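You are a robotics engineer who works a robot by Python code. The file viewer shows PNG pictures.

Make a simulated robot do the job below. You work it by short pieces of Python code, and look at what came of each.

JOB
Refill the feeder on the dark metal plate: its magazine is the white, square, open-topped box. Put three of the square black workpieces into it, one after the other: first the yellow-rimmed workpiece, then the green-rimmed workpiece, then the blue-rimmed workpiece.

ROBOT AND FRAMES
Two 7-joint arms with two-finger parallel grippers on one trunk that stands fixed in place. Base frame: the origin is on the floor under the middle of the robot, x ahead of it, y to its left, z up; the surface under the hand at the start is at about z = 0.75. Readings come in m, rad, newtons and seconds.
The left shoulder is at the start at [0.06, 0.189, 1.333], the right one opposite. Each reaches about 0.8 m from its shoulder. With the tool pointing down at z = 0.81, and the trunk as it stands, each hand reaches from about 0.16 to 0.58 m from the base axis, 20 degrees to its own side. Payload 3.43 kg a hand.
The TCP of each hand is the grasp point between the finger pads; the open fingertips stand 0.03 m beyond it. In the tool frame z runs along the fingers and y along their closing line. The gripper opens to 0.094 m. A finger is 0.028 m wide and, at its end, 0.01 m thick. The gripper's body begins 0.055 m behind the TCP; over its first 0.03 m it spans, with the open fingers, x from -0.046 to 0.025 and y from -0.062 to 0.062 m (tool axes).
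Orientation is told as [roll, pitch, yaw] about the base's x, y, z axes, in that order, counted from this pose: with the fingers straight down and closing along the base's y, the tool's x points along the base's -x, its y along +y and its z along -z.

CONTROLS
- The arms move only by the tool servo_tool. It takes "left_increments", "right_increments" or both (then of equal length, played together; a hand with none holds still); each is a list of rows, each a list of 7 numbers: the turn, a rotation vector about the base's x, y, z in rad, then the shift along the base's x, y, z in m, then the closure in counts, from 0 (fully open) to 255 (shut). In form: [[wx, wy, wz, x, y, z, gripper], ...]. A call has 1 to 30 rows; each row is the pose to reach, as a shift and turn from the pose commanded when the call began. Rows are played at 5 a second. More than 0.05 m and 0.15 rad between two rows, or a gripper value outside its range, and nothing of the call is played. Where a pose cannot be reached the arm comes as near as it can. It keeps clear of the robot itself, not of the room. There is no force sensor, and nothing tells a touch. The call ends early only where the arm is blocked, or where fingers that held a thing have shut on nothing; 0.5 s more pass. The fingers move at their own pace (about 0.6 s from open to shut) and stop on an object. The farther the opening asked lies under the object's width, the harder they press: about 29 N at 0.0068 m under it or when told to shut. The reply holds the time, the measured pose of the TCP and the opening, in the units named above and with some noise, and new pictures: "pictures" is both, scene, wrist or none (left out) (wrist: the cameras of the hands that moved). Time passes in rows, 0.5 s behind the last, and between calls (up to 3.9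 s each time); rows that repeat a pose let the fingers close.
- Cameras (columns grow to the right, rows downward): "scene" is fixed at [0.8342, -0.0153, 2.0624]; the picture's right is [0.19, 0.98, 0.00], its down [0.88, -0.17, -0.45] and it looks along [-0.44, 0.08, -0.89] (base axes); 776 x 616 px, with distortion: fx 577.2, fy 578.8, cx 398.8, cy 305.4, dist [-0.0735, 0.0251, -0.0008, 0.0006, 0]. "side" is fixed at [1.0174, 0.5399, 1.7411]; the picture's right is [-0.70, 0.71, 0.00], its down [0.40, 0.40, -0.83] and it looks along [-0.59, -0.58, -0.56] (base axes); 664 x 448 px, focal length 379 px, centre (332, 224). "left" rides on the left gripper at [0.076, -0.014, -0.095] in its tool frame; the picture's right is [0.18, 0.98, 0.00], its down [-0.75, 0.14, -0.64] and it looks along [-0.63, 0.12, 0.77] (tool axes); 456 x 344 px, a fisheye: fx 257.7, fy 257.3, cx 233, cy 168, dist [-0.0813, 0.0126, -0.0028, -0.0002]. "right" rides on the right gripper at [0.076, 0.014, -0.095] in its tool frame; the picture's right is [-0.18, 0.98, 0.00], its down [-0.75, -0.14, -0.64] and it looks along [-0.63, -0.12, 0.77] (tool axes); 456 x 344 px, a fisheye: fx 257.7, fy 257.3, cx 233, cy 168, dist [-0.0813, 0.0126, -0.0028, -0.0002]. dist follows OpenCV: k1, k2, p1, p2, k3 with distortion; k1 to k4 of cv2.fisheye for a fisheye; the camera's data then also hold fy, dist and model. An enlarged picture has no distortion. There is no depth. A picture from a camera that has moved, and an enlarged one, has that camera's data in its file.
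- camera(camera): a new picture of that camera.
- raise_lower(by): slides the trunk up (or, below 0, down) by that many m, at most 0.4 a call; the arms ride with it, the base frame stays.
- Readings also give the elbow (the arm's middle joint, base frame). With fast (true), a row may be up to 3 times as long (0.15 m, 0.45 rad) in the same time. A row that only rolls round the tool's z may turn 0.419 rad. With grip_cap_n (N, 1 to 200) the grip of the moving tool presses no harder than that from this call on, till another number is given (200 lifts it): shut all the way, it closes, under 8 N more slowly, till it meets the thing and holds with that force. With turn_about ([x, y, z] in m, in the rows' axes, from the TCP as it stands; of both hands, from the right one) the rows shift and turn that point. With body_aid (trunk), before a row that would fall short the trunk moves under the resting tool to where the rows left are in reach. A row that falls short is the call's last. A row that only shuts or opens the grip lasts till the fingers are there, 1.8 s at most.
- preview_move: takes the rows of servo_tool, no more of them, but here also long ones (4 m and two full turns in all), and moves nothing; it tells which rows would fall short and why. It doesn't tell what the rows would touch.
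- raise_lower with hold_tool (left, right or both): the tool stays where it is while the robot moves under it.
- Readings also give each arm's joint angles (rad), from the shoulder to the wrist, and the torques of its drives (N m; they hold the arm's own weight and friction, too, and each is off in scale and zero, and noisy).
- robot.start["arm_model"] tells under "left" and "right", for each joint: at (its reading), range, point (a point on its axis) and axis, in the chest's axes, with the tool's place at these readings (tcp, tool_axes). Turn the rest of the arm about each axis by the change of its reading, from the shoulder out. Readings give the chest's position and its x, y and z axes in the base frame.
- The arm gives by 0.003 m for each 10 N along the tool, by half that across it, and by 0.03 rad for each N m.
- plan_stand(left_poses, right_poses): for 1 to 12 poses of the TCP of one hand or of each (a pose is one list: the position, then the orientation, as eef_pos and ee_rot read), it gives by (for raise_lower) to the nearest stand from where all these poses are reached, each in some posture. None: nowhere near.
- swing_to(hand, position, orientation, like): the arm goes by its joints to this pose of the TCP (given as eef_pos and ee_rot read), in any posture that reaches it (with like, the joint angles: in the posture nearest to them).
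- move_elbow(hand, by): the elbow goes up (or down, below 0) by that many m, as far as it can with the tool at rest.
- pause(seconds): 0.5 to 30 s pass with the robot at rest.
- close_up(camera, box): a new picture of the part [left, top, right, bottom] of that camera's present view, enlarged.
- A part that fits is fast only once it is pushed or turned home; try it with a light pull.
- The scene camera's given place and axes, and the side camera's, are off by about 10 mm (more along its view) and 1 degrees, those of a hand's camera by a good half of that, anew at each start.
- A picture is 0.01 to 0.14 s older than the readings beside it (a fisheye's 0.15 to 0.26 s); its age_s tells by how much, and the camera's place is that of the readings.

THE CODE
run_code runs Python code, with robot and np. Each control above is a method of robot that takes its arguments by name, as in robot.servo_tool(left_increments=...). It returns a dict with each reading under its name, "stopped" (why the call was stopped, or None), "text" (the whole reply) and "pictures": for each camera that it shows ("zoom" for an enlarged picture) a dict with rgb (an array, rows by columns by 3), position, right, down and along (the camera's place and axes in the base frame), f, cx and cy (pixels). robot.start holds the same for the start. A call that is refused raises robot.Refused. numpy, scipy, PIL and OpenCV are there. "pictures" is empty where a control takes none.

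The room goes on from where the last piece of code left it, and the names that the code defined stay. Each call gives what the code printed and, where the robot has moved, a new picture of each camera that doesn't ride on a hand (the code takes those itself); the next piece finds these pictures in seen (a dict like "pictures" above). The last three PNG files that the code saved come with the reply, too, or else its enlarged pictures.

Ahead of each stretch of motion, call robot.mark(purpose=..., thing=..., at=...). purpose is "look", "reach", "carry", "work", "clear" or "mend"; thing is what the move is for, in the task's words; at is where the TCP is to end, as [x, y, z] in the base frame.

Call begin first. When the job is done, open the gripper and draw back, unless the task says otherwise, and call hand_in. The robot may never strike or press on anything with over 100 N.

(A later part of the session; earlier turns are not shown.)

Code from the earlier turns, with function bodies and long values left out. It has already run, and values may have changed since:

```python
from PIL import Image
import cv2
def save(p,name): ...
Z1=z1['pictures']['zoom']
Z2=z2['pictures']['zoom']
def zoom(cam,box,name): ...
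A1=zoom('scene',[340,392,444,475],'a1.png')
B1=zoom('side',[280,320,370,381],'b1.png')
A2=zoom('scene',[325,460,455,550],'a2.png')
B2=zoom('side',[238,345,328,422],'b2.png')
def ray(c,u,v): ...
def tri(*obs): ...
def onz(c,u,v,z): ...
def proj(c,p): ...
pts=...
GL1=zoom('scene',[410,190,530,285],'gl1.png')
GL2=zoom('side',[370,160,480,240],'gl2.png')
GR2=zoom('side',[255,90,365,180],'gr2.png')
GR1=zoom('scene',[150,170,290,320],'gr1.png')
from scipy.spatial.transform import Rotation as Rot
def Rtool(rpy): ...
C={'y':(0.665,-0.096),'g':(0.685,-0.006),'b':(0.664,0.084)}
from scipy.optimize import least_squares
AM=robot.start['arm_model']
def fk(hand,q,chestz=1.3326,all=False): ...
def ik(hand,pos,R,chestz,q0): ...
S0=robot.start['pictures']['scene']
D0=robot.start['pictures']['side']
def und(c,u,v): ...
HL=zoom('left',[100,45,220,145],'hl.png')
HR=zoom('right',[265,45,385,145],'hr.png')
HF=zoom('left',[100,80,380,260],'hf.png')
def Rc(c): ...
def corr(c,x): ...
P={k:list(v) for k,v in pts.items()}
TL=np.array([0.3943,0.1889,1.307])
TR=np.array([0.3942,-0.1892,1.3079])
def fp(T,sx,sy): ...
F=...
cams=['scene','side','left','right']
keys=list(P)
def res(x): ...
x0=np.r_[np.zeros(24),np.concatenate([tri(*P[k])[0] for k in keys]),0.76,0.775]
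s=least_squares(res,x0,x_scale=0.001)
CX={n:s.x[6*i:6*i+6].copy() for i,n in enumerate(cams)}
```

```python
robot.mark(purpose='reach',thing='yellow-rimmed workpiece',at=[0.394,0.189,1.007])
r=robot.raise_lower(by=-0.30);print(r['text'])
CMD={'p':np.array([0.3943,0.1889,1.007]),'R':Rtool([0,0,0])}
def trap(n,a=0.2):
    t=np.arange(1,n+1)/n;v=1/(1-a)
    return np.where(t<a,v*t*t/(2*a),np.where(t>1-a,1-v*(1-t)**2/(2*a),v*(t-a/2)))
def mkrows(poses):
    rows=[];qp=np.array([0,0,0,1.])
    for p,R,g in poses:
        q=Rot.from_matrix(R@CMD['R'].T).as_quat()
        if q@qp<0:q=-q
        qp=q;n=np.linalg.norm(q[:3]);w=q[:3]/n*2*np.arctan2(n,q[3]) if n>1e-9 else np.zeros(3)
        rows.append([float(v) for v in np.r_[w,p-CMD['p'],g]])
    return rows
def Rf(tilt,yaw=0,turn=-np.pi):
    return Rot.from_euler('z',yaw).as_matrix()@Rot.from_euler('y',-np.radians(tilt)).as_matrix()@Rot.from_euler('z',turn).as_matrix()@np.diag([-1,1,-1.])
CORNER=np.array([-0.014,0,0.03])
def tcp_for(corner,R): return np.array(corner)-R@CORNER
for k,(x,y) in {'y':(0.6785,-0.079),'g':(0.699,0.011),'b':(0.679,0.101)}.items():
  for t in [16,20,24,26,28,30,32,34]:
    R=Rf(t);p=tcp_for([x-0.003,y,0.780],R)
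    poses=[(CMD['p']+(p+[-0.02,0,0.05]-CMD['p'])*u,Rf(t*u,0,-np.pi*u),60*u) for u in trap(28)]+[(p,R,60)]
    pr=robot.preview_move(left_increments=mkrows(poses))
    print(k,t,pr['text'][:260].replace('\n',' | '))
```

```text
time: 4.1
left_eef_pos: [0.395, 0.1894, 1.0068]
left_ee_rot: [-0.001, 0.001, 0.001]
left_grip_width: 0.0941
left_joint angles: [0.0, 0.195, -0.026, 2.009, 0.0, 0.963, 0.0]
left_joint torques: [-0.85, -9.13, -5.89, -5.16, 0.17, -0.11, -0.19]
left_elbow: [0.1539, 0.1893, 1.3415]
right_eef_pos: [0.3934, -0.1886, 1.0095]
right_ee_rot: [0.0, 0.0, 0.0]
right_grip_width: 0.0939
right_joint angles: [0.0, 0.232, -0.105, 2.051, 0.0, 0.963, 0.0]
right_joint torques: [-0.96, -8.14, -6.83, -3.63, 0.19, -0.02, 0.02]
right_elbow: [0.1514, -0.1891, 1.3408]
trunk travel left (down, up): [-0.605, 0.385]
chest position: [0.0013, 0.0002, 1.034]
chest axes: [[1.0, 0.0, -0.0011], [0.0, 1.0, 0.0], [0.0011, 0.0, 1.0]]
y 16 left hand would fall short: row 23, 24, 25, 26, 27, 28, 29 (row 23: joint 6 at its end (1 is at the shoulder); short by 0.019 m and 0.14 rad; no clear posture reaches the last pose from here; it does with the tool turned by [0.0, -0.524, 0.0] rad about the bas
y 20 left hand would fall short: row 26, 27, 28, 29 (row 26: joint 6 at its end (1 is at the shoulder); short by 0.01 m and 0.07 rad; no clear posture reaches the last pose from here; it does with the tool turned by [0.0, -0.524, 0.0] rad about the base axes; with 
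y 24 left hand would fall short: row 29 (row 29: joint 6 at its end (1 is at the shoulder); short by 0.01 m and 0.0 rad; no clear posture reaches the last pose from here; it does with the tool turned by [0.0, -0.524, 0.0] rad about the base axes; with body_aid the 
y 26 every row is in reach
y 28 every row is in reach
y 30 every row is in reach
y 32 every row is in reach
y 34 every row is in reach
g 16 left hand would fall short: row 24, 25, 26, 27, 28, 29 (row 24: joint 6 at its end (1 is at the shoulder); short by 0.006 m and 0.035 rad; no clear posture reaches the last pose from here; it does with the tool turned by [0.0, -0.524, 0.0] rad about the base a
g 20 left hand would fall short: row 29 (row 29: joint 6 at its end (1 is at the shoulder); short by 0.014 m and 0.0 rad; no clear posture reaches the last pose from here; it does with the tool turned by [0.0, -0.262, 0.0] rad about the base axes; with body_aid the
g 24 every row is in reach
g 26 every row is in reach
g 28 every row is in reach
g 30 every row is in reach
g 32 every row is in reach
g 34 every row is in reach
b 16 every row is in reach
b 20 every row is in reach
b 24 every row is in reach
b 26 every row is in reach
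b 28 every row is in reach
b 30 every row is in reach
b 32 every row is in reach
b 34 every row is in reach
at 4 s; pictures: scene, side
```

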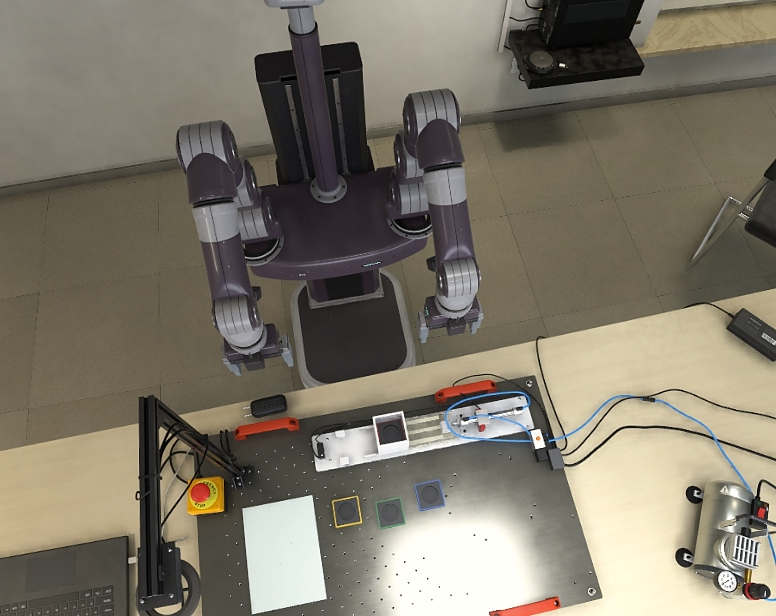

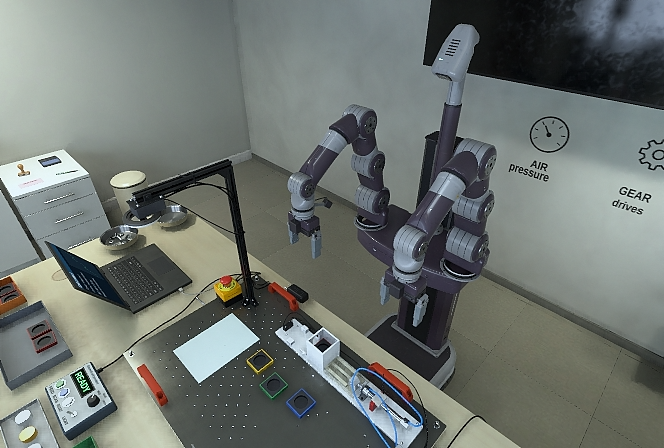

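```python
STOPS=[{'p':np.array(robot.start['left_eef_pos']),'rpy':np.array(robot.start['left_ee_rot']),'w':0.094,'q':robot.start['left_joint angles'],'chest':robot.start['chest position']}]
for c in [Z1,A1,A2,GL1,GR1,Z2,B1,B2,GL2,GR2,HL,HF,HR]: c['stop']=0
def addstop(r):
    STOPS.append({'p':np.array(r['left_eef_pos']),'rpy':np.array(r['left_ee_rot']),'w':r['left_grip_width'],'q':r['left_joint angles'],'chest':r['chest position'],'cmd':CMD['p'].copy(),'cmdR':CMD['R'].copy()})
addstop(r)
def shot(cam,box,name=None):
    z=robot.close_up(camera=cam,box=[int(round(b)) for b in box])['pictures']['zoom']
    z['cam']=cam;z['stop']=len(STOPS)-1
    if name: save(z,name)
    return z
L1=robot.camera(camera='left')['pictures']['left']
def rawproj(c,p):
    q=Rc(c)@(np.array(p)-c['position'])
    if c.get('model')=='fisheye':
        rr=np.hypot(q[0],q[1]);th=np.arctan2(rr,q[2]);k=c['dist'];td=th*(1+k[0]*th**2+k[1]*th**4+k[2]*th**6+k[3]*th**8)
        return np.array([c['cx']+c['f']*td*q[0]/rr,c['cy']+c['fy']*td*q[1]/rr])
    x=q[:2]/q[2]
    if 'dist' in c:
        r2=x@x;x=x*(1+c['dist'][0]*r2+c['dist'][1]*r2*r2)
    return np.array([c['cx'],c['cy']])+c['f']*x
def shot_at(cam,p,rad,name=None):
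    c={'scene':S0,'side':D0}.get(cam) or robot.camera(camera=cam)['pictures'][cam]
    c=corr(c,CX[cam]);u,v=rawproj(c,p);h=c['f']*rad/np.linalg.norm(np.array(p)-c['position'])
    H,W=c['rgb'].shape[:2]
    return shot(cam,[max(0,u-h),max(0,v-h),min(W,u+h),min(H,v+h)],name)
MAG=np.array([0.54,0.042,0.861])
H1m=shot_at('left',MAG-[0,0,0.03],0.07,'h1m.png')
H1b=shot_at('left',[0.679,0.101,0.789],0.05)
R1m=shot_at('right',MAG-[0,0,0.03],0.07,'r1m.png')
R1y=shot_at('right',[0.679,-0.079,0.789],0.06)
def go(poses,pictures='none',**kw):
    rows=mkrows(poses)
    r=robot.servo_tool(left_increments=rows,pictures=pictures,**kw)
    CMD['p'],CMD['R']=np.array(poses[-1][0]),np.array(poses[-1][1]);CMD['g']=poses[-1][2]
    addstop(r)
    print('stopped',r['stopped'],'t',r['time'],'cmd',CMD['p'],'read',r['left_eef_pos'],r['left_ee_rot'],'w',r['left_grip_width'])
    print(' rot err',Rot.from_matrix(Rtool(r['left_ee_rot'])@CMD['R'].T).as_rotvec(),'q',r['left_joint angles'],'tau',r['left_joint torques'],'chest',r['chest position'])
    return r
R=Rf(28);p=tcp_for([0.660,-0.079,0.828],R);p0=CMD['p'].copy()
poses=[(p0+(p-p0)*np.array([u,u,u**3]),Rf(28*u,0,-np.pi*u),55*u) for u in trap(28)]
pr=robot.preview_move(left_increments=mkrows(poses));print(pr['text'])
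if 'every row' in pr['text']:
    robot.mark(purpose='reach',thing='yellow-rimmed workpiece',at=[float(v) for v in p])
    r=go(poses);print(r['text'])
    L2=robot.camera(camera='left')['pictures']['left'];Image.fromarray(L2['rgb']).resize((912,688),Image.LANCZOS).save('l2.png')
```

```text
every row is in reach
stopped None t 10.7 cmd [ 0.6583 -0.079   0.8611] read [0.6574, -0.0788, 0.8639] [0.003, 0.487, -3.135] w 0.0731
 rot err [-0.0027  0.0017  0.0052] q [-0.489, 1.21, -0.093, 0.887, -0.335, 0.728, -2.442] tau [-1.12, -20.09, -10.19, -5.89, -0.1, -0.52, -0.13] chest [0.0028, -0.0001, 1.032]
time: 10.7
left_eef_pos: [0.6574, -0.0788, 0.8639]
left_ee_rot: [0.003, 0.487, -3.135]
left_grip_width: 0.0731
left_joint angles: [-0.489, 1.21, -0.093, 0.887, -0.335, 0.728, -2.442]
left_joint torques: [-1.12, -20.09, -10.19, -5.89, -0.1, -0.52, -0.13]
left_elbow: [0.3331, 0.043, 1.1282]
right_eef_pos: [0.3935, -0.1901, 1.0094]
right_ee_rot: [0.0, 0.0, 0.0]
right_grip_width: 0.0939
right_joint angles: [0.0, 0.23, -0.103, 2.056, 0.0, 0.96, 0.0]
right_joint torques: [-1.03, -8.54, -6.99, -3.6, 0.16, 0.02, 0.02]
right_elbow: [0.1514, -0.1891, 1.3408]
left joints allow a turn about the tool's z of: [0.524, -5.411]
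trunk travel left (down, up): [-0.605, 0.385]
chest position: [0.0028, -0.0001, 1.032]
chest axes: [[1.0, 0.0, -0.0019], [0.0, 1.0, 0.0008], [0.0019, -0.0008, 1.0]]
at 11 s; pictures: scene, side, h1m.png, r1m.png, l2.png
```

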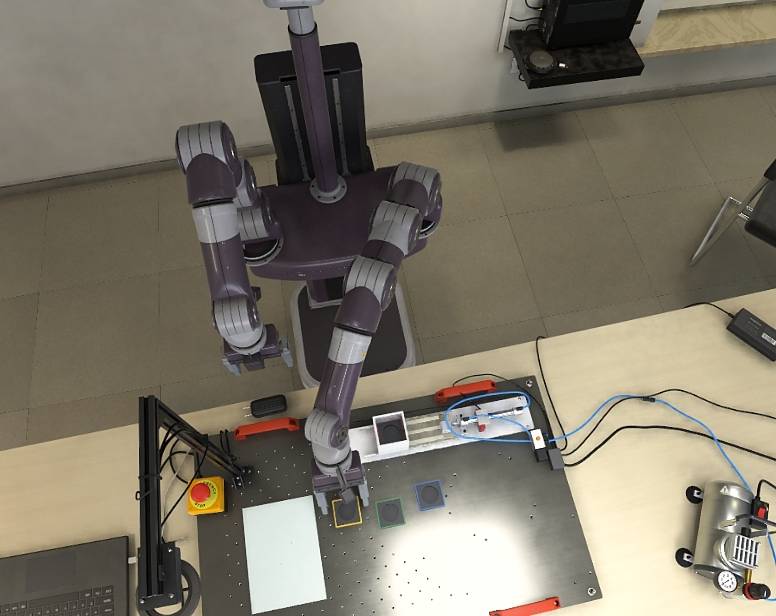

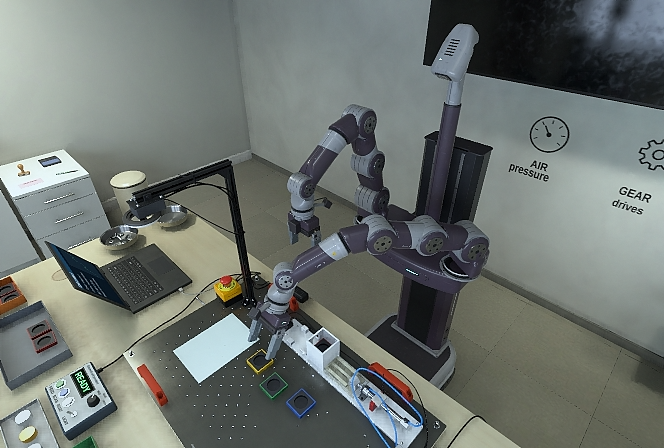

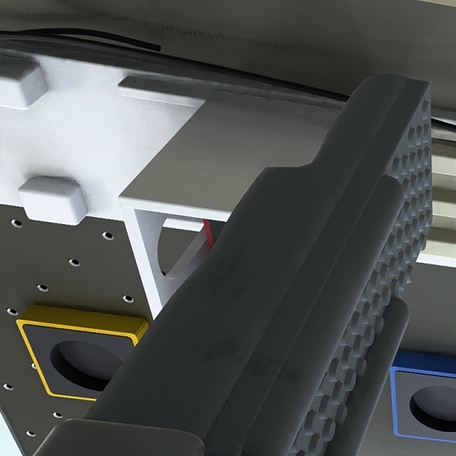

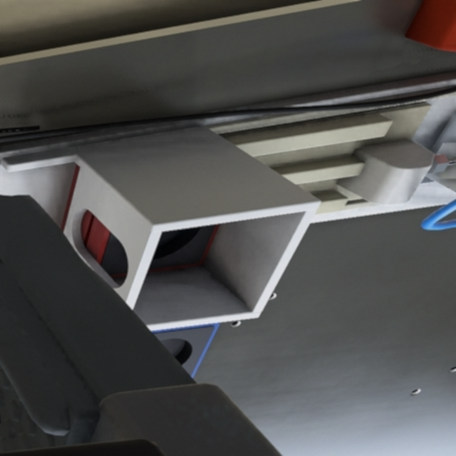

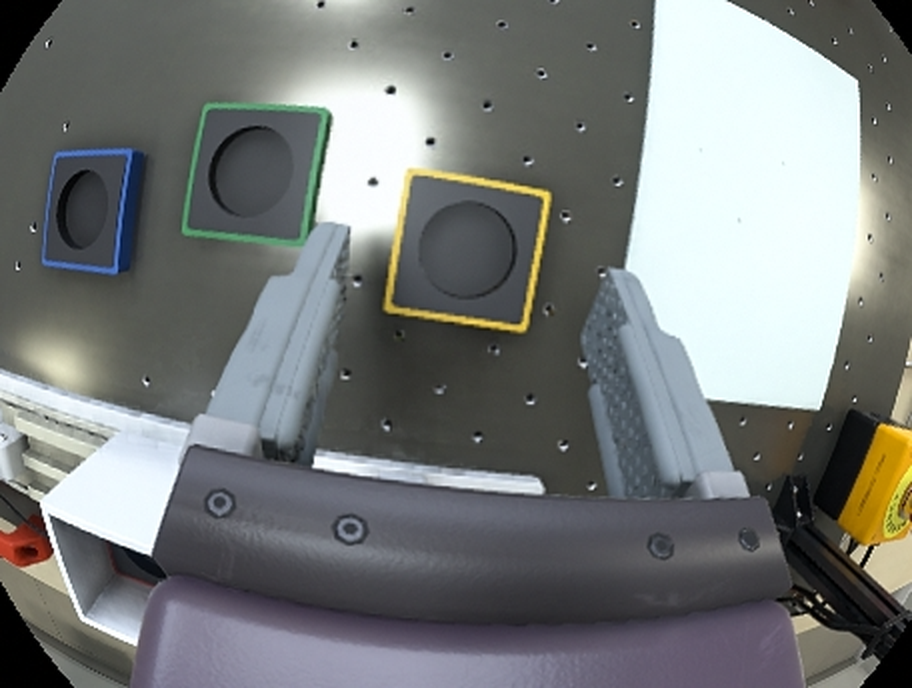

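```python
Y=np.array([0.6785,-0.079,0.7896])
H2y=shot_at('left',Y,0.04)
H2g=shot_at('left',[0.699,0.011,0.7896],0.04)
H2b=shot_at('left',[0.679,0.101,0.7896],0.04)
H2f1=shot('left',[140,100,200,160]);H2f2=shot('left',[275,125,335,185])
H2m=shot('left',[15,205,110,330])
S2=shot_at('scene',[0.67,-0.079,0.82],0.06,'s2.png')
D2=shot_at('side',[0.67,-0.079,0.82],0.065,'d2.png')
def mont(l,name,n=3,sc=1):
    ims=[c['rgb'] if isinstance(c,dict) else c for c in l]
    H=max(i.shape[0] for i in ims);W=max(i.shape[1] for i in ims)
    M=np.zeros((H*((len(ims)+n-1)//n),W*min(n,len(ims)),3),np.uint8)
    for k,i in enumerate(ims): M[H*(k//n):H*(k//n)+i.shape[0],W*(k%n):W*(k%n)+i.shape[1]]=i
    Image.fromarray(M).resize((int(M.shape[1]*sc),int(M.shape[0]*sc)),Image.LANCZOS).save(name)
mont([H2y,H2g,H2b,H2f1,H2f2,H2m],'h2.png')
for c in [H2y,H2g,H2b,H2f1,H2f2,H2m,S2,D2]:print(c['rgb'].shape,c['f'],c['cx'],c['cy'],c['position'])
for c in [HL,H1m,H2y]:
    st=STOPS[c['stop']];Rt=Rtool(st['rpy']);print(Rt.T@(c['position']-st['p']),(Rc(c)@Rt).round(4).tolist())
```

```text
(456, 456, 3) 1020.6 209.8 419.1 [ 0.6787 -0.0621  0.9829]
(456, 456, 3) 731.6 616.3 544.3 [ 0.6787 -0.0621  0.9829]
(456, 456, 3) 456.6 765.9 428.8 [ 0.6787 -0.0621  0.9829]
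(456, 456, 3) 1701.1 673.2 500.5 [ 0.6787 -0.0621  0.9829]
(456, 456, 3) 1701.1 -278.0 321.8 [ 0.6787 -0.0621  0.9829]
(456, 456, 3) 229.9 492.8 -37.2 [ 0.6787 -0.0621  0.9829]
(616, 776, 3) 6269.4 973.8 -1872.6 [ 0.8342 -0.0153  2.0624]
(448, 664, 3) 4046.3 1089.3 -1141.3 [1.0174 0.5399 1.7411]
[ 0.0772 -0.0129 -0.0948] [[0.1829, 0.9831, -0.0005], [-0.7536, 0.14, -0.6422], [-0.6314, 0.1178, 0.7665]]
[ 0.078  -0.0135 -0.0949] [[0.1824, 0.9832, -0.0005], [-0.7539, 0.1396, -0.642], [-0.6312, 0.1175, 0.7668]]
[ 0.0746 -0.0163 -0.0952] [[0.1833, 0.983, 0.0001], [-0.7529, 0.1405, -0.6428], [-0.632, 0.1177, 0.766]]
at 11 s; pictures: s2.png, d2.png, h2.png
```

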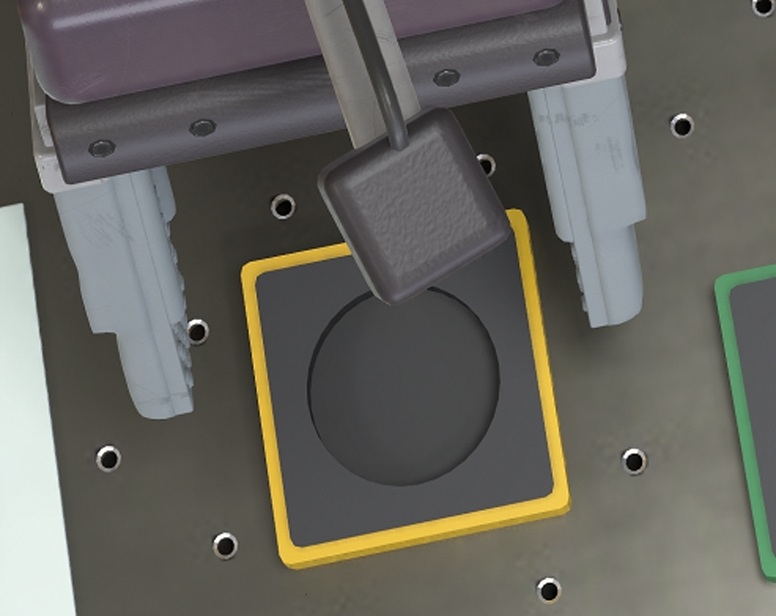

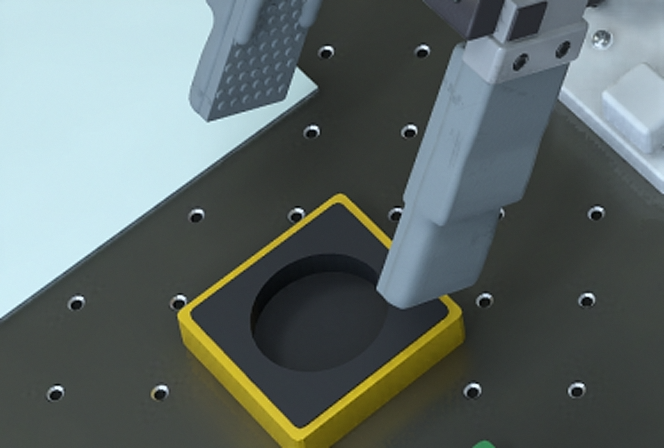

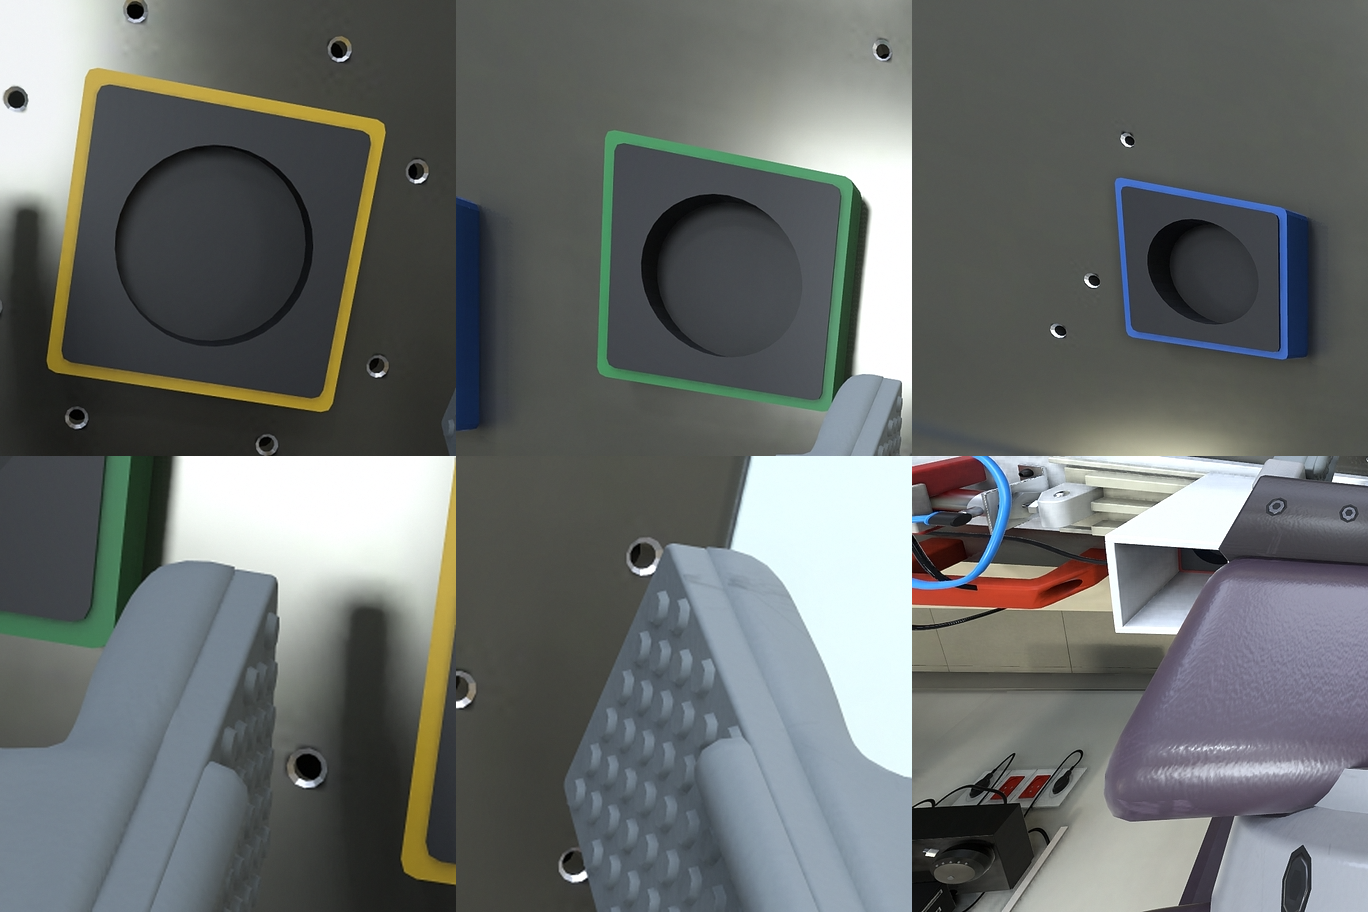

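```python
from scipy.ndimage import map_coordinates, gaussian_filter1d
RM=np.array([[0.1829,0.9831,-0.0003],[-0.7535,0.14,-0.6423],[-0.6315,0.1177,0.7664]]);u_,_,v_=np.linalg.svd(RM);RM=u_@v_
PM=np.array([0.076,-0.014,-0.095])
V={};PR={}
def par(n,v,mean=None,sig=None):
    V[n]=np.array(v,float)
    if sig is not None: PR[n]=(np.array(v if mean is None else mean,float),np.array(sig,float)*np.ones(len(V[n])))
for n in ['scene','side']: par(n,CX[n],np.zeros(6),[.006,.006,.012,.01,.01,.01])
for n in ['left','right']: par(n,CX[n],np.zeros(6),[.004,.004,.007,.006,.006,.006])
par('mag',[0.5398,0.0424,0.8614,0],sig=[.02,.02,.02,.05]);par('magd',[0.0333,0.029,0.073],sig=0.005)
par('pd',[0.0278,0.025,0.0124,0.0002],sig=[0.003,0.003,0.003,0.0005]);par('z0',[0.7772],sig=0.02)
par('y',[0.6784,-0.0792,0],sig=[.02,.02,.05]);par('g',[0.6989,0.0109,0],sig=[.02,.02,.05]);par('b',[0.6789,0.1009,0],sig=[.02,.02,.05])
par('fing',[0.0007,0.0135,0.03],sig=[0.001,0.001,0.0005])
def ensure_stop(i):
    if f'T{i}' not in V: par(f'T{i}',np.zeros(6),sig=[.001]*3+[.001]*3)
def rv(w): return cv2.Rodrigues(np.array(w,float))[0]
def Rz(a): c,s=np.cos(a),np.sin(a);return np.array([[c,-s,0],[s,c,0],[0,0,1]])
def tool(i):
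    st=STOPS[i]
    if 'R' not in st: st['R']=Rtool(st['rpy'])
    x=V[f'T{i}'];return st['p']+x[:3],rv(x[3:])@st['R']
def campose(c):
    n=c['cam']
    if n=='left':
        p,R=tool(c['stop']);x=V['left']
        return p+R@(PM+RM.T@x[:3]),rv(x[3:])@RM@R.T
    x=V[n]+(V[f"RC{c['stop']}"] if n=='right' else 0);R=Rc(c)
    return c['position']+R.T@x[:3],rv(x[3:])@R
def pj(c,X,cp=None):
    p,R=cp or campose(c);q=(np.atleast_2d(X)-p)@R.T
    return np.array([c['cx'],c['cy']])-0.5+c['f']*q[:,:2]/q[:,2:]
SQ=np.array([[-1,-1],[-1,1],[1,1],[1,-1.]]);SN=['x-','y+','x+','y-'];NRM=np.array([[-1,0,0],[0,1,0],[1,0,0],[0,-1,0.]])
def sq(o,R,h,z): return o+np.c_[SQ*h,np.full(4,z)]@R.T
def objpose(o,c):
    if o=='mag': m=V['mag'];return m[:3],Rz(m[3])
    if o in 'ygb': m=V[o];return np.array([m[0],m[1],V['z0'][0]+V['pd'][2]]),Rz(m[2])
    if o[0]=='H':   # held piece: pose of its top centre in the levelled tool frame
        p,R=tool(c['stop']);Q=R@HELD[o].T;m=V[o];return p+Q@m[:3],Q@rv(m[3:])
    m=V[o];return m[:3],rv(m[3:])
HELD={}
def segs(o,c):
    S={}
    if o=='F':
        p,R=tool(c['stop']);w=STOPS[c['stop']]['w']/2+V['fing'][0];hx,tz=V['fing'][1:]
        for s,n in((-1,'-'),(1,'+')): S['tip'+n]=p+np.array([[-hx,s*w,tz],[hx,s*w,tz]])@R.T
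        return S
    p,R=objpose(o,c)
    L={'o':(V['magd'][0],0),'i':(V['magd'][1],0)} if o=='mag' else {'o':(V['pd'][0],0),'i':(V['pd'][1],V['pd'][3]),'b':(V['pd'][0],-V['pd'][2])}
    for k,(h,z) in L.items():
        X=sq(p,R,h,z)
        for j in range(4): S[k+SN[j]]=X[[j,(j+1)%4]]
    return S
def visible(o,c):
    S=segs(o,c)
    if o in('F','mag'): return list(S)
    p,R=objpose(o,c);cp=campose(c)[0]
    return [k for k in S if k[0]!='b' or (R@NRM[SN.index(k[1:])])@(cp-S[k].mean(0))/np.linalg.norm(cp-p)>0.2]
def measure(c,o,rad=4,only=None,skip=(),minfrac=0.3):
    ensure_stop(c['stop'])
    if c['cam']=='right' and f"RC{c['stop']}" not in V: par(f"RC{c['stop']}",np.zeros(6),sig=[.001]*3+[.001]*3)
    im=c['rgb'].astype(float);H,W=im.shape[:2];S=segs(o,c);out={}
    for k in visible(o,c):
        if (only and k not in only) or k in skip: continue
        a,b=pj(c,S[k]);L=np.linalg.norm(b-a)
        if L<15 or L>5000: continue
        t=(b-a)/L;n=np.array([-t[1],t[0]]);ss=np.linspace(0.08,0.92,60);ds=np.arange(-rad-2,rad+2.01,0.25)
        G=a+ss[:,None,None]*(b-a)+ds[None,:,None]*n
        ok=(G[...,0].min(1)>1)&(G[...,0].max(1)<W-2)&(G[...,1].min(1)>1)&(G[...,1].max(1)<H-2)
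        if ok.sum()<12: continue
        pr=np.stack([sum(map_coordinates(im[...,ch],[G[...,1]+e*t[1],G[...,0]+e*t[0]],order=1) for e in(-1,0,1))/3 for ch in range(3)],-1)
        g=np.linalg.norm(gaussian_filter1d(pr,3,axis=1,order=1),axis=2)*4
        gi=g[:,8:-8];j=gi.argmax(1)+8;ii=np.arange(len(ss))
        ok&=(j>8)&(j<len(ds)-9)&(g[ii,j]>4)
        den=g[ii,j-1]-2*g[ii,j]+g[ii,j+1];d=ds[j]+0.25*0.5*(g[ii,j-1]-g[ii,j+1])/np.where(den==0,-1,den)
        s_,d_=ss[ok],d[ok]
        if len(s_)<60*minfrac: continue
        best=None
        for i1 in range(0,len(s_),2):
            for i2 in range(i1+6,len(s_),3):
                m=(d_[i2]-d_[i1])/(s_[i2]-s_[i1]);inl=np.abs(d_-d_[i1]-m*(s_-s_[i1]))<0.45
                if best is None or inl.sum()>best.sum():best=inl
        if best is None or best.sum()<60*minfrac: continue
        co=np.polyfit(s_[best],d_[best],1);e=np.percentile(s_[best],[10,90])
        out[k]=np.array([a+x*(b-a)+np.polyval(co,x)*n for x in e])
    c.setdefault('E',{})[o]=out
    if not any(c is d for d in IM): IM.append(c)
IM=[]
def imres(c,lab=False):
    cp=campose(c);r=[];l=[]
    for o,E in c.get('E',{}).items():
        if not E: continue
        S=segs(o,c);ks=list(E);X=pj(c,np.concatenate([S[k] for k in ks]),cp).reshape(-1,2,2);M=np.array([E[k] for k in ks])
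        t=X[:,1]-X[:,0];t/=np.linalg.norm(t,axis=1)[:,None];n=np.c_[-t[:,1],t[:,0]]
        r+=list((((M-X[:,:1])*n[:,None]).sum(2)/0.5).ravel());l+=[o+':'+k for k in ks for _ in(0,1)]
    if c.get('FP'):
        S=segs('F',c)
        for k,j,u,v in c['FP']: r+=list((pj(c,S[k][j],cp)[0]-[u,v])/(1.5 if c['cam']!='left' else max(1.5,c['f']/700)));l+=[k+str(j)]*2
    return (np.array(r),l) if lab else np.array(r)
def deps(c):
    d={c['cam']}
    if c['cam']=='right': d.add(f"RC{c['stop']}")
    if c['cam']=='left' or c.get('FP'): d.add(f"T{c['stop']}")
    if c.get('FP'): d.add('fing')
    for o in c.get('E',{}):
        if o=='F': d|={'fing',f"T{c['stop']}"}
        elif o=='mag': d|={'mag','magd'}
        else: d|={o,'pd','z0'}|({f"T{c['stop']}"} if o[0]=='H' else set())
    return d
def solve(it=6,free=None):
    global COV,IDX
    names=free or list(V);IDX={};n=0
    for k in names: IDX[k]=np.arange(n,n+len(V[k]));n+=len(V[k])
    for _ in range(it):
        Hs=np.zeros((n,n));g=np.zeros(n);allr=[]
        for c in IM:
            ds=[k for k in deps(c) if k in IDX]
            r=imres(c)
            if not len(r) or not ds: continue
            allr+=list(r);J=[];ix=[]
            for k in ds:
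                for j in range(len(V[k])):
                    V[k][j]+=1e-6;J.append((imres(c)-r)/1e-6);V[k][j]-=1e-6;ix.append(IDX[k][j])
            J=np.array(J).T;w=1/(1+(r/(20 if _==0 else 6 if _==1 else 2.5))**2)
            Hs[np.ix_(ix,ix)]+=J.T@(J*w[:,None]);g[ix]+=J.T@(r*w)
        for k in names:
            m,s=PR[k];Hs[IDX[k],IDX[k]]+=1/s**2;g[IDX[k]]+=(V[k]-m)/s**2
        COV=np.linalg.inv(Hs);dx=-COV@g
        for k in names: V[k]+=dx[IDX[k]]
    allr=np.abs(allr);print('n',len(allr),'med',np.median(allr).round(2),'>3:',(allr>3).sum())
def show(ks):
    for k in ks: print(k,V[k],'+-',np.sqrt(np.diag(COV))[IDX[k]] if k in IDX else '')
def draw(c,objs=None):
    im=c['rgb'].copy()
    for o in objs or list(c.get('E',{}))+(['F'] if c.get('FP') else []):
        S=segs(o,c)
        for k in visible(o,c):
            a,b=pj(c,S[k])
            if max(np.abs(a).max(),np.abs(b).max())<1e4: cv2.line(im,tuple(int(x) for x in a*16),tuple(int(x) for x in b*16),(255,0,255),1,cv2.LINE_AA,4)
        for k,e in c.get('E',{}).get(o,{}).items():
            for q in e: cv2.circle(im,tuple(int(x) for x in q*16),40,(0,255,0),1,cv2.LINE_AA,4)
    return im
for i in range(3): ensure_stop(i)
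# fingertip corners: (finger by tool y, 0: tool -x end / 1: tool +x end)
GL1['FP']=[('tip+',0,536,451),('tip-',0,161,516)];GL2['FP']=[('tip-',0,155,297),('tip-',1,195,271),('tip+',0,359,396)]
HL['FP']=[('tip-',1,261,313)];HF['FP']=[('tip-',1,106,142),('tip+',1,333,182),('tip+',0,311,227)];H1m['FP']=[('tip-',1,430,81)]
S2['FP']=[('tip+',1,193,411),('tip-',1,590,328)];D2['FP']=[('tip+',1,208,122),('tip+',0,285,99),('tip-',1,376,290)]
H2f1['FP']=[('tip-',1,277,575-456)];H2f2['FP']=[('tip+',1,667-456,544-456),('tip+',0,563-456,785-456)]
IM+=[GL1,GL2,HL,HF,H1m,S2,D2,H2f1,H2f2]
# seed the near hand views with hand-read corners
def seed(c,o,cs,pre='o'):
    c.setdefault('E',{})[o]={pre+SN[j]:np.array([cs[j],cs[(j+1)%4]],float) for j in range(4) if cs[j] and cs[(j+1)%4]}
    if not any(c is d for d in IM): IM.append(c)
seed(H2y,'y',[(330,413),(46,371),(87,67),(387,121)])
seed(H2g,'g',[(830-456,411),(597-456,375),(606-456,129),(854-456,178)])
seed(H2b,'b',[(1287-912,360),(1126-912,337),(1115-912,177),(1287-912,208)])
base=[(A1,['mag']),(B1,['mag']),(A2,'ygb'),(B2,'ygb'),(HL,['mag','y','b']),(HR,['mag','y']),(S2,'y'),(D2,'y')]
for c,os in base:
    for o in os: measure(c,o,2.5 if c['cam'] in('scene','side') else 1.5)
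solve(10);show(V)
mont([draw(c) for c in [H2y,H2g,H2b,H2f1,H2f2]]+[draw(H2m,['mag'])],'o1.png')
mont([draw(c) for c in [A1,B1,S2,D2]],'o2.png',2)
```

```text
n 254 med 0.34 >3: 5
scene [ 0.0106  0.0078 -0.009   0.0016 -0.0065 -0.0009] +- [0.002  0.0022 0.0029 0.0019 0.0018 0.0015]
side [ 0.0052 -0.0033 -0.0019  0.0087  0.0035  0.0056] +- [0.002  0.0017 0.0025 0.0016 0.0019 0.0013]
left [-0.0028 -0.006  -0.0032 -0.0011 -0.0008  0.0009] +- [0.0002 0.0004 0.0006 0.0016 0.0012 0.0015]
right [-0.0037 -0.0041  0.0021 -0.006   0.0081  0.0028] +- [0.0023 0.0026 0.0017 0.0032 0.003  0.0035]
mag [0.5396 0.0414 0.8633 0.0023] +- [0.0008 0.0007 0.0011 0.0023]
magd [0.0333 0.0289 0.073 ] +- [0.0001 0.0001 0.005 ]
pd [0.0279 0.0255 0.0112 0.0004] +- [0.0001 0.0001 0.0001 0.0001]
z0 [0.78] +- [0.0012]
y [ 0.6787 -0.0793  0.0035] +- [0.0009 0.0008 0.0019]
g [0.6985 0.0105 0.0027] +- [0.0009 0.0008 0.0022]
b [0.6782 0.1002 0.0025] +- [0.0009 0.0008 0.0023]
fing [0.0006 0.0136 0.0298] +- [0.0001 0.0001 0.0005]
T0 [ 0.0007 -0.0008  0.0008 -0.0003 -0.0007  0.0004] +- [0.0008 0.0008 0.0009 0.0009 0.001  0.0009]
T1 [ 0.  0.  0.  0. -0.  0.] +- [0.001 0.001 0.001 0.001 0.001 0.001]
T2 [-0.0006  0.0007 -0.0006 -0.0003 -0.0005 -0.0006] +- [0.0009 0.0008 0.0009 0.0009 0.001  0.0009]
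RC0 [-0.0002 -0.0003  0.     -0.0002  0.0002  0.0001] +- [0.001 0.001 0.001 0.001 0.001 0.001]
at 11 s; pictures: o1.png, o2.png
```

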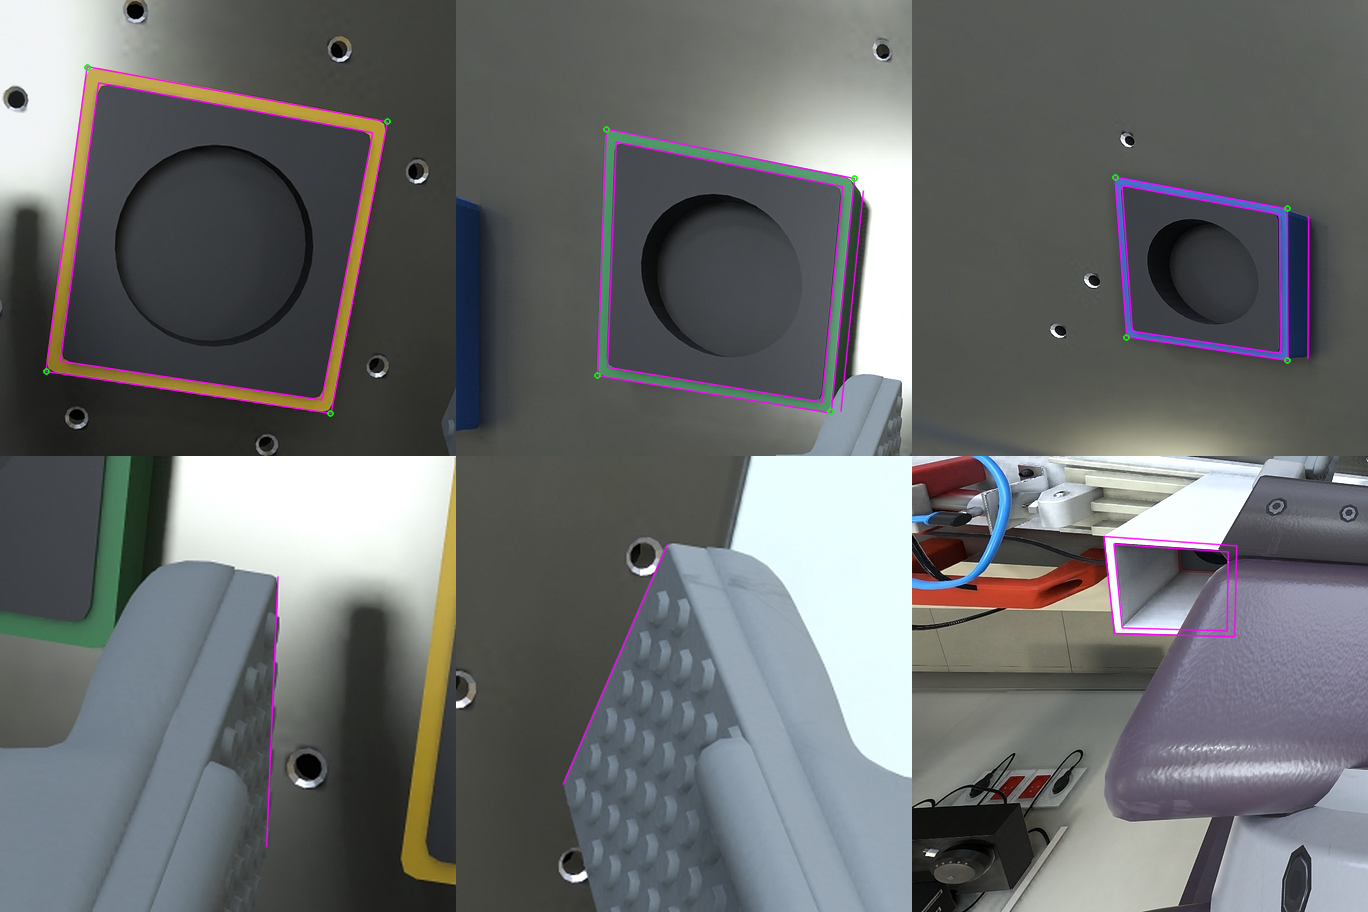

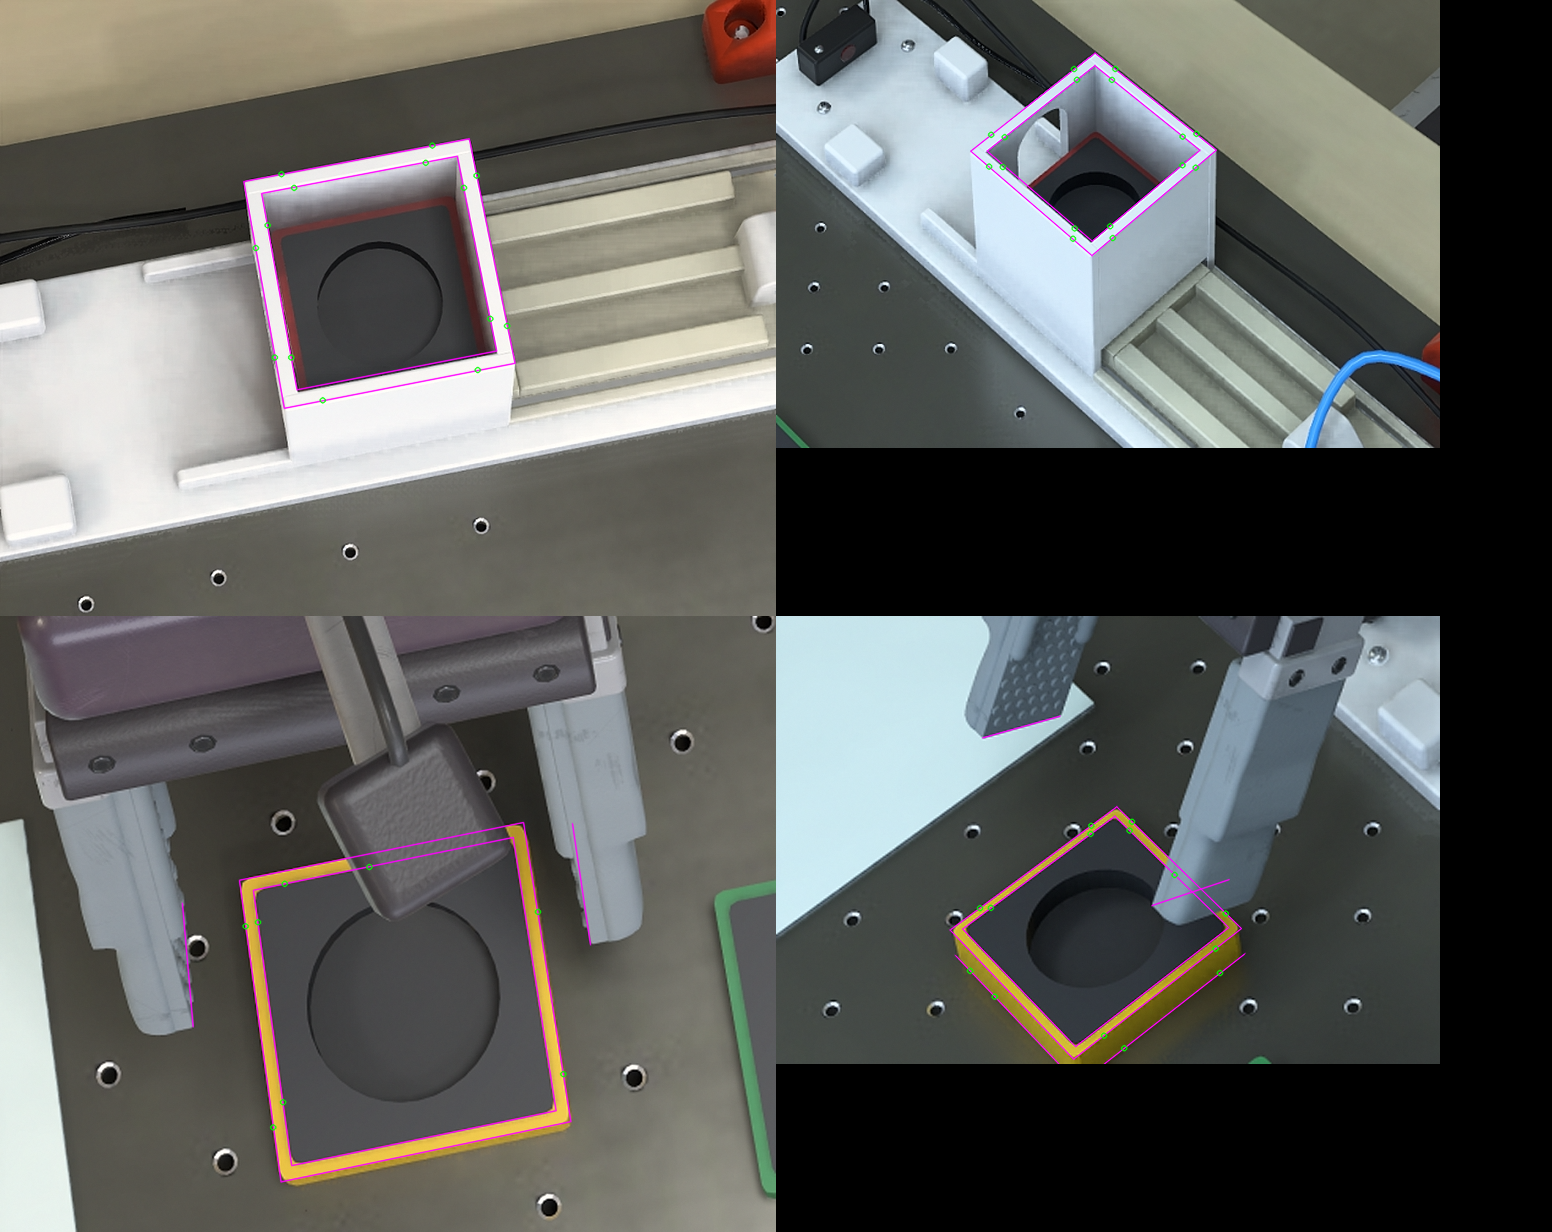

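```python
more=[(H2y,'y'),(H2g,'g'),(H2b,'b'),(H2m,['mag']),(H1b,'b'),(H1m,['y']),(R1m,['mag']),(R1y,'y')]
for rad in (4,2.5):
    for c,os in more:
        for o in os: measure(c,o,rad if c is not H2b else 2)
    for c,os in base:
        for o in os: measure(c,o,2.5 if c['cam'] in('scene','side') else 1.5)
    solve(6)
show(V)
for c in IM:
    r_,l=imres(c,True);print(c['cam'],c['stop'],len(r_),np.sqrt((r_**2).mean()).round(2) if len(r_) else None,[(a,round(b,1)) for a,b in zip(l,r_) if abs(b)>3])
p,R=tool(2);print(p,p-CMD['p'],Rot.from_matrix(R@CMD['R'].T).as_rotvec())
for c in [HL,H1m,H2y]:
    Rt=Rc(c).T@RM;print(c['position']-Rt@PM,STOPS[c['stop']]['p'],tool(c['stop'])[0])
def ray2(c,u,v):
    p,R=campose(c);d=R.T@np.array([(u+.5-c['cx'])/c['f'],(v+.5-c['cy'])/c['f'],1]);return p,d/np.linalg.norm(d)
def tri2(*obs):
    A=np.zeros((3,3));b=np.zeros(3)
    for c,u,v in obs:
        o,d=ray2(c,u,v);M=np.eye(3)-np.outer(d,d);A+=M;b+=M@o
    return np.linalg.solve(A,b)
for k in pts:
    if k[0] in 'hr':print(k,tri2(*pts[k]))
print(tri2((H2y,417,171),(S2,108,459),(D2,196,215)),tri2((H2y,378,366),(S2,196,331),(D2,296,215)))
```

```text
n 378 med 0.32 >3: 14
n 388 med 0.32 >3: 6
scene [ 0.0114  0.008  -0.0097  0.0022 -0.0056 -0.0007] +- [0.0017 0.002  0.0025 0.0018 0.0015 0.0014]
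side [ 0.0073 -0.0037 -0.0017  0.0098  0.0057  0.0042] +- [0.0017 0.0016 0.0022 0.0014 0.0017 0.0011]
left [-0.0026 -0.0064 -0.0032  0.0009  0.0002  0.0013] +- [0.0002 0.0004 0.0006 0.001  0.0011 0.0014]
right [-0.0046 -0.007   0.0003  0.0006  0.0093  0.0024] +- [0.0014 0.0015 0.0012 0.0018 0.0019 0.0023]
mag [0.5406 0.041  0.8623 0.0036] +- [0.0006 0.0006 0.0009 0.0021]
magd [0.0335 0.029  0.073 ] +- [0.0001 0.0001 0.005 ]
pd [0.028  0.0256 0.0111 0.0004] +- [0.0001 0.0001 0.0001 0.0001]
z0 [0.7793] +- [0.001]
y [ 0.6797 -0.0798  0.0031] +- [0.0008 0.0007 0.0017]
g [0.6994 0.0102 0.003 ] +- [0.0008 0.0007 0.002 ]
b [0.6792 0.0999 0.0031] +- [0.0007 0.0006 0.002 ]
fing [0.0006 0.0136 0.0299] +- [0.0001 0.0001 0.0005]
T0 [ 0.0008 -0.0007  0.0001 -0.0001 -0.0004  0.0002] +- [0.0007 0.0007 0.0008 0.0008 0.0009 0.0008]
T1 [-0.001   0.0005  0.0015 -0.      0.0004 -0.0008] +- [0.0007 0.0007 0.0007 0.0008 0.0009 0.0008]
T2 [ 0.0004  0.0001 -0.0013 -0.0007  0.0002  0.0004] +- [0.0008 0.0007 0.0007 0.0008 0.0009 0.0007]
RC0 [ 0.0005 -0.0005  0.0013 -0.0012  0.0001 -0.0006] +- [0.0008 0.0008 0.0008 0.0009 0.0009 0.0009]
RC1 [-0.0008  0.0001 -0.0013  0.0012  0.0002  0.0007] +- [0.0008 0.0008 0.0008 0.0009 0.0009 0.0009]
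scene 0 4 0.69 []
side 0 6 0.41 []
left 0 40 0.41 []
left 0 6 0.6 []
left 1 14 1.39 [('y:ox+', np.float64(3.0)), ('y:ox+', np.float64(3.1))]
scene 2 20 0.53 []
side 2 26 0.6 []
left 2 2 0.48 []
left 2 4 0.23 []
left 2 16 0.27 []
left 2 18 0.48 []
left 2 18 0.67 []
scene 0 14 1.97 [('mag:ox+', np.float64(4.1)), ('mag:ox+', np.float64(4.1))]
side 0 16 1.15 []
scene 0 46 0.31 []
side 0 60 0.27 []
right 0 30 0.8 []
left 2 10 1.14 []
left 1 14 1.04 []
right 1 12 1.67 [('mag:ix+', np.float64(-3.5)), ('mag:ix+', np.float64(-3.7))]
right 1 12 0.65 []
[ 0.6578 -0.0787  0.8626] [-0.0005  0.0003  0.0015] [-0.0033  0.0019  0.0055]
[0.3937 0.19   1.3068] [0.3949 0.1889 1.307 ] [0.3957 0.1882 1.3071]
[0.393  0.1899 1.0067] [0.395  0.1894 1.0068] [0.394  0.1899 1.0083]
[ 0.656  -0.0765  0.8634] [ 0.6574 -0.0788  0.8639] [ 0.6578 -0.0787  0.8626]
red -- [0.5133 0.014  0.825 ]
hole1 [0.6004 0.0607 0.778 ]
hole2 [0.6006 0.0208 0.7782]
hole3 [ 0.6005 -0.0191  0.778 ]
hole4 [0.687  0.1349 0.778 ]
hole5 [ 0.7003 -0.0389  0.7773]
[ 0.6904 -0.1248  0.7979] [ 0.6607 -0.119   0.7775]
at 11 s; pictures: none, as the robot has not moved
```

```python
def cur(): return tool(len(STOPS)-1)
def line(p1,R1,g1,n,a=0.3):
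    p0,R0,g0=CMD['p'].copy(),CMD['R'].copy(),CMD['g'];w=Rot.from_matrix(R1@R0.T).as_rotvec()
    return [(p0+(p1-p0)*u,rv(w*u)@R0,g0+(g1-g0)*u) for u in trap(n,a)]
def grasp_corner(k,depth=0.0065):
    m=V[k];return np.array([m[0]-0.0028,m[1],V['z0'][0]+V['pd'][2]-depth])
p,R=cur();d=grasp_corner('y')-(p+R@CORNER);print(d)
robot.mark(purpose='reach',thing='yellow-rimmed workpiece',at=[float(v) for v in CMD['p']+d])
r=go(line(CMD['p']+d,CMD['R'],55,6))
def locate(objs,rads=(14,4,2.5),ext=True):
    i=len(STOPS)-1;ensure_stop(i);cs=[]
    for o in objs:
        c=shot_at('left',objpose(o,{'stop':i})[0],0.042 if o!='mag' else 0.05);cs.append((c,o))
    # coarse: search the shift of the tool that lays most edge strength under the model
    gm=[np.sqrt(sum(cv2.Sobel(cv2.GaussianBlur(c['rgb'].astype(np.float32),(0,0),2),cv2.CV_32F,a,b)**2 for a,b in((1,0),(0,1))).sum(2))**0.5 for c,o in cs]
    X=[np.concatenate([segs(o,c)[k][0]+np.linspace(.1,.9,15)[:,None]*(segs(o,c)[k][1]-segs(o,c)[k][0]) for k in visible(o,c) if k[0]!='b']) for c,o in cs]
    cps=[campose(c) for c,o in cs];best=(-1,None)
    for dx in np.arange(-.004,.0041,.0005):
        for dy in np.arange(-.004,.0041,.0005):
            for dz in np.arange(-.003,.0031,.001):
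                s=sum(map_coordinates(g,pj(c,x-[dx,dy,dz],cp).T[::-1],order=1).sum() for (c,o),g,x,cp in zip(cs,gm,X,cps))
                if s>best[0]:best=(s,np.array([dx,dy,dz]))
    V[f'T{i}'][:3]+=best[1]
    for rad in (4,2.5):
        for c,o in cs: measure(c,o,rad)
        solve(4,[f'T{i}'])
    p,R=tool(i);print('tool',p,'minus cmd',p-CMD['p'],'rot',Rot.from_matrix(R@CMD['R'].T).as_rotvec(),'corner',p+R@CORNER)
    return [c for c,o in cs]
cs=locate('yg')
p,R=cur();print('to go',grasp_corner('y')-(p+R@CORNER))
D3=shot_at('side',[0.678,-0.079,0.795],0.055)
mont([draw(c,list(c['E'])+['F']) for c in cs]+[draw(D3,['y','F'])],'o1.png')
```

```text
[ 0.0175 -0.001  -0.0456]
stopped None t 12.3 cmd [ 0.6758 -0.08    0.8155] read [0.6743, -0.0793, 0.8171] [0.003, 0.485, -3.134] w 0.0731
 rot err [-0.0027  0.0037  0.0062] q [-0.476, 1.41, -0.127, 0.675, -0.312, 0.766, -2.478] tau [-1.28, -20.51, -10.58, -6.56, -0.19, -0.63, -0.1] chest [0.0029, -0.0001, 1.032]
n 34 med 0.24 >3: 0
n 34 med 0.24 >3: 0
tool [ 0.6743 -0.0783  0.817 ] minus cmd [-0.0015  0.0018  0.0015] rot [-0.0024  0.0037  0.0063] corner [ 0.6759 -0.0783  0.784 ]
to go [ 0.0011 -0.0015 -0.0001]
at 12 s; pictures: scene, side, o1.png
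```

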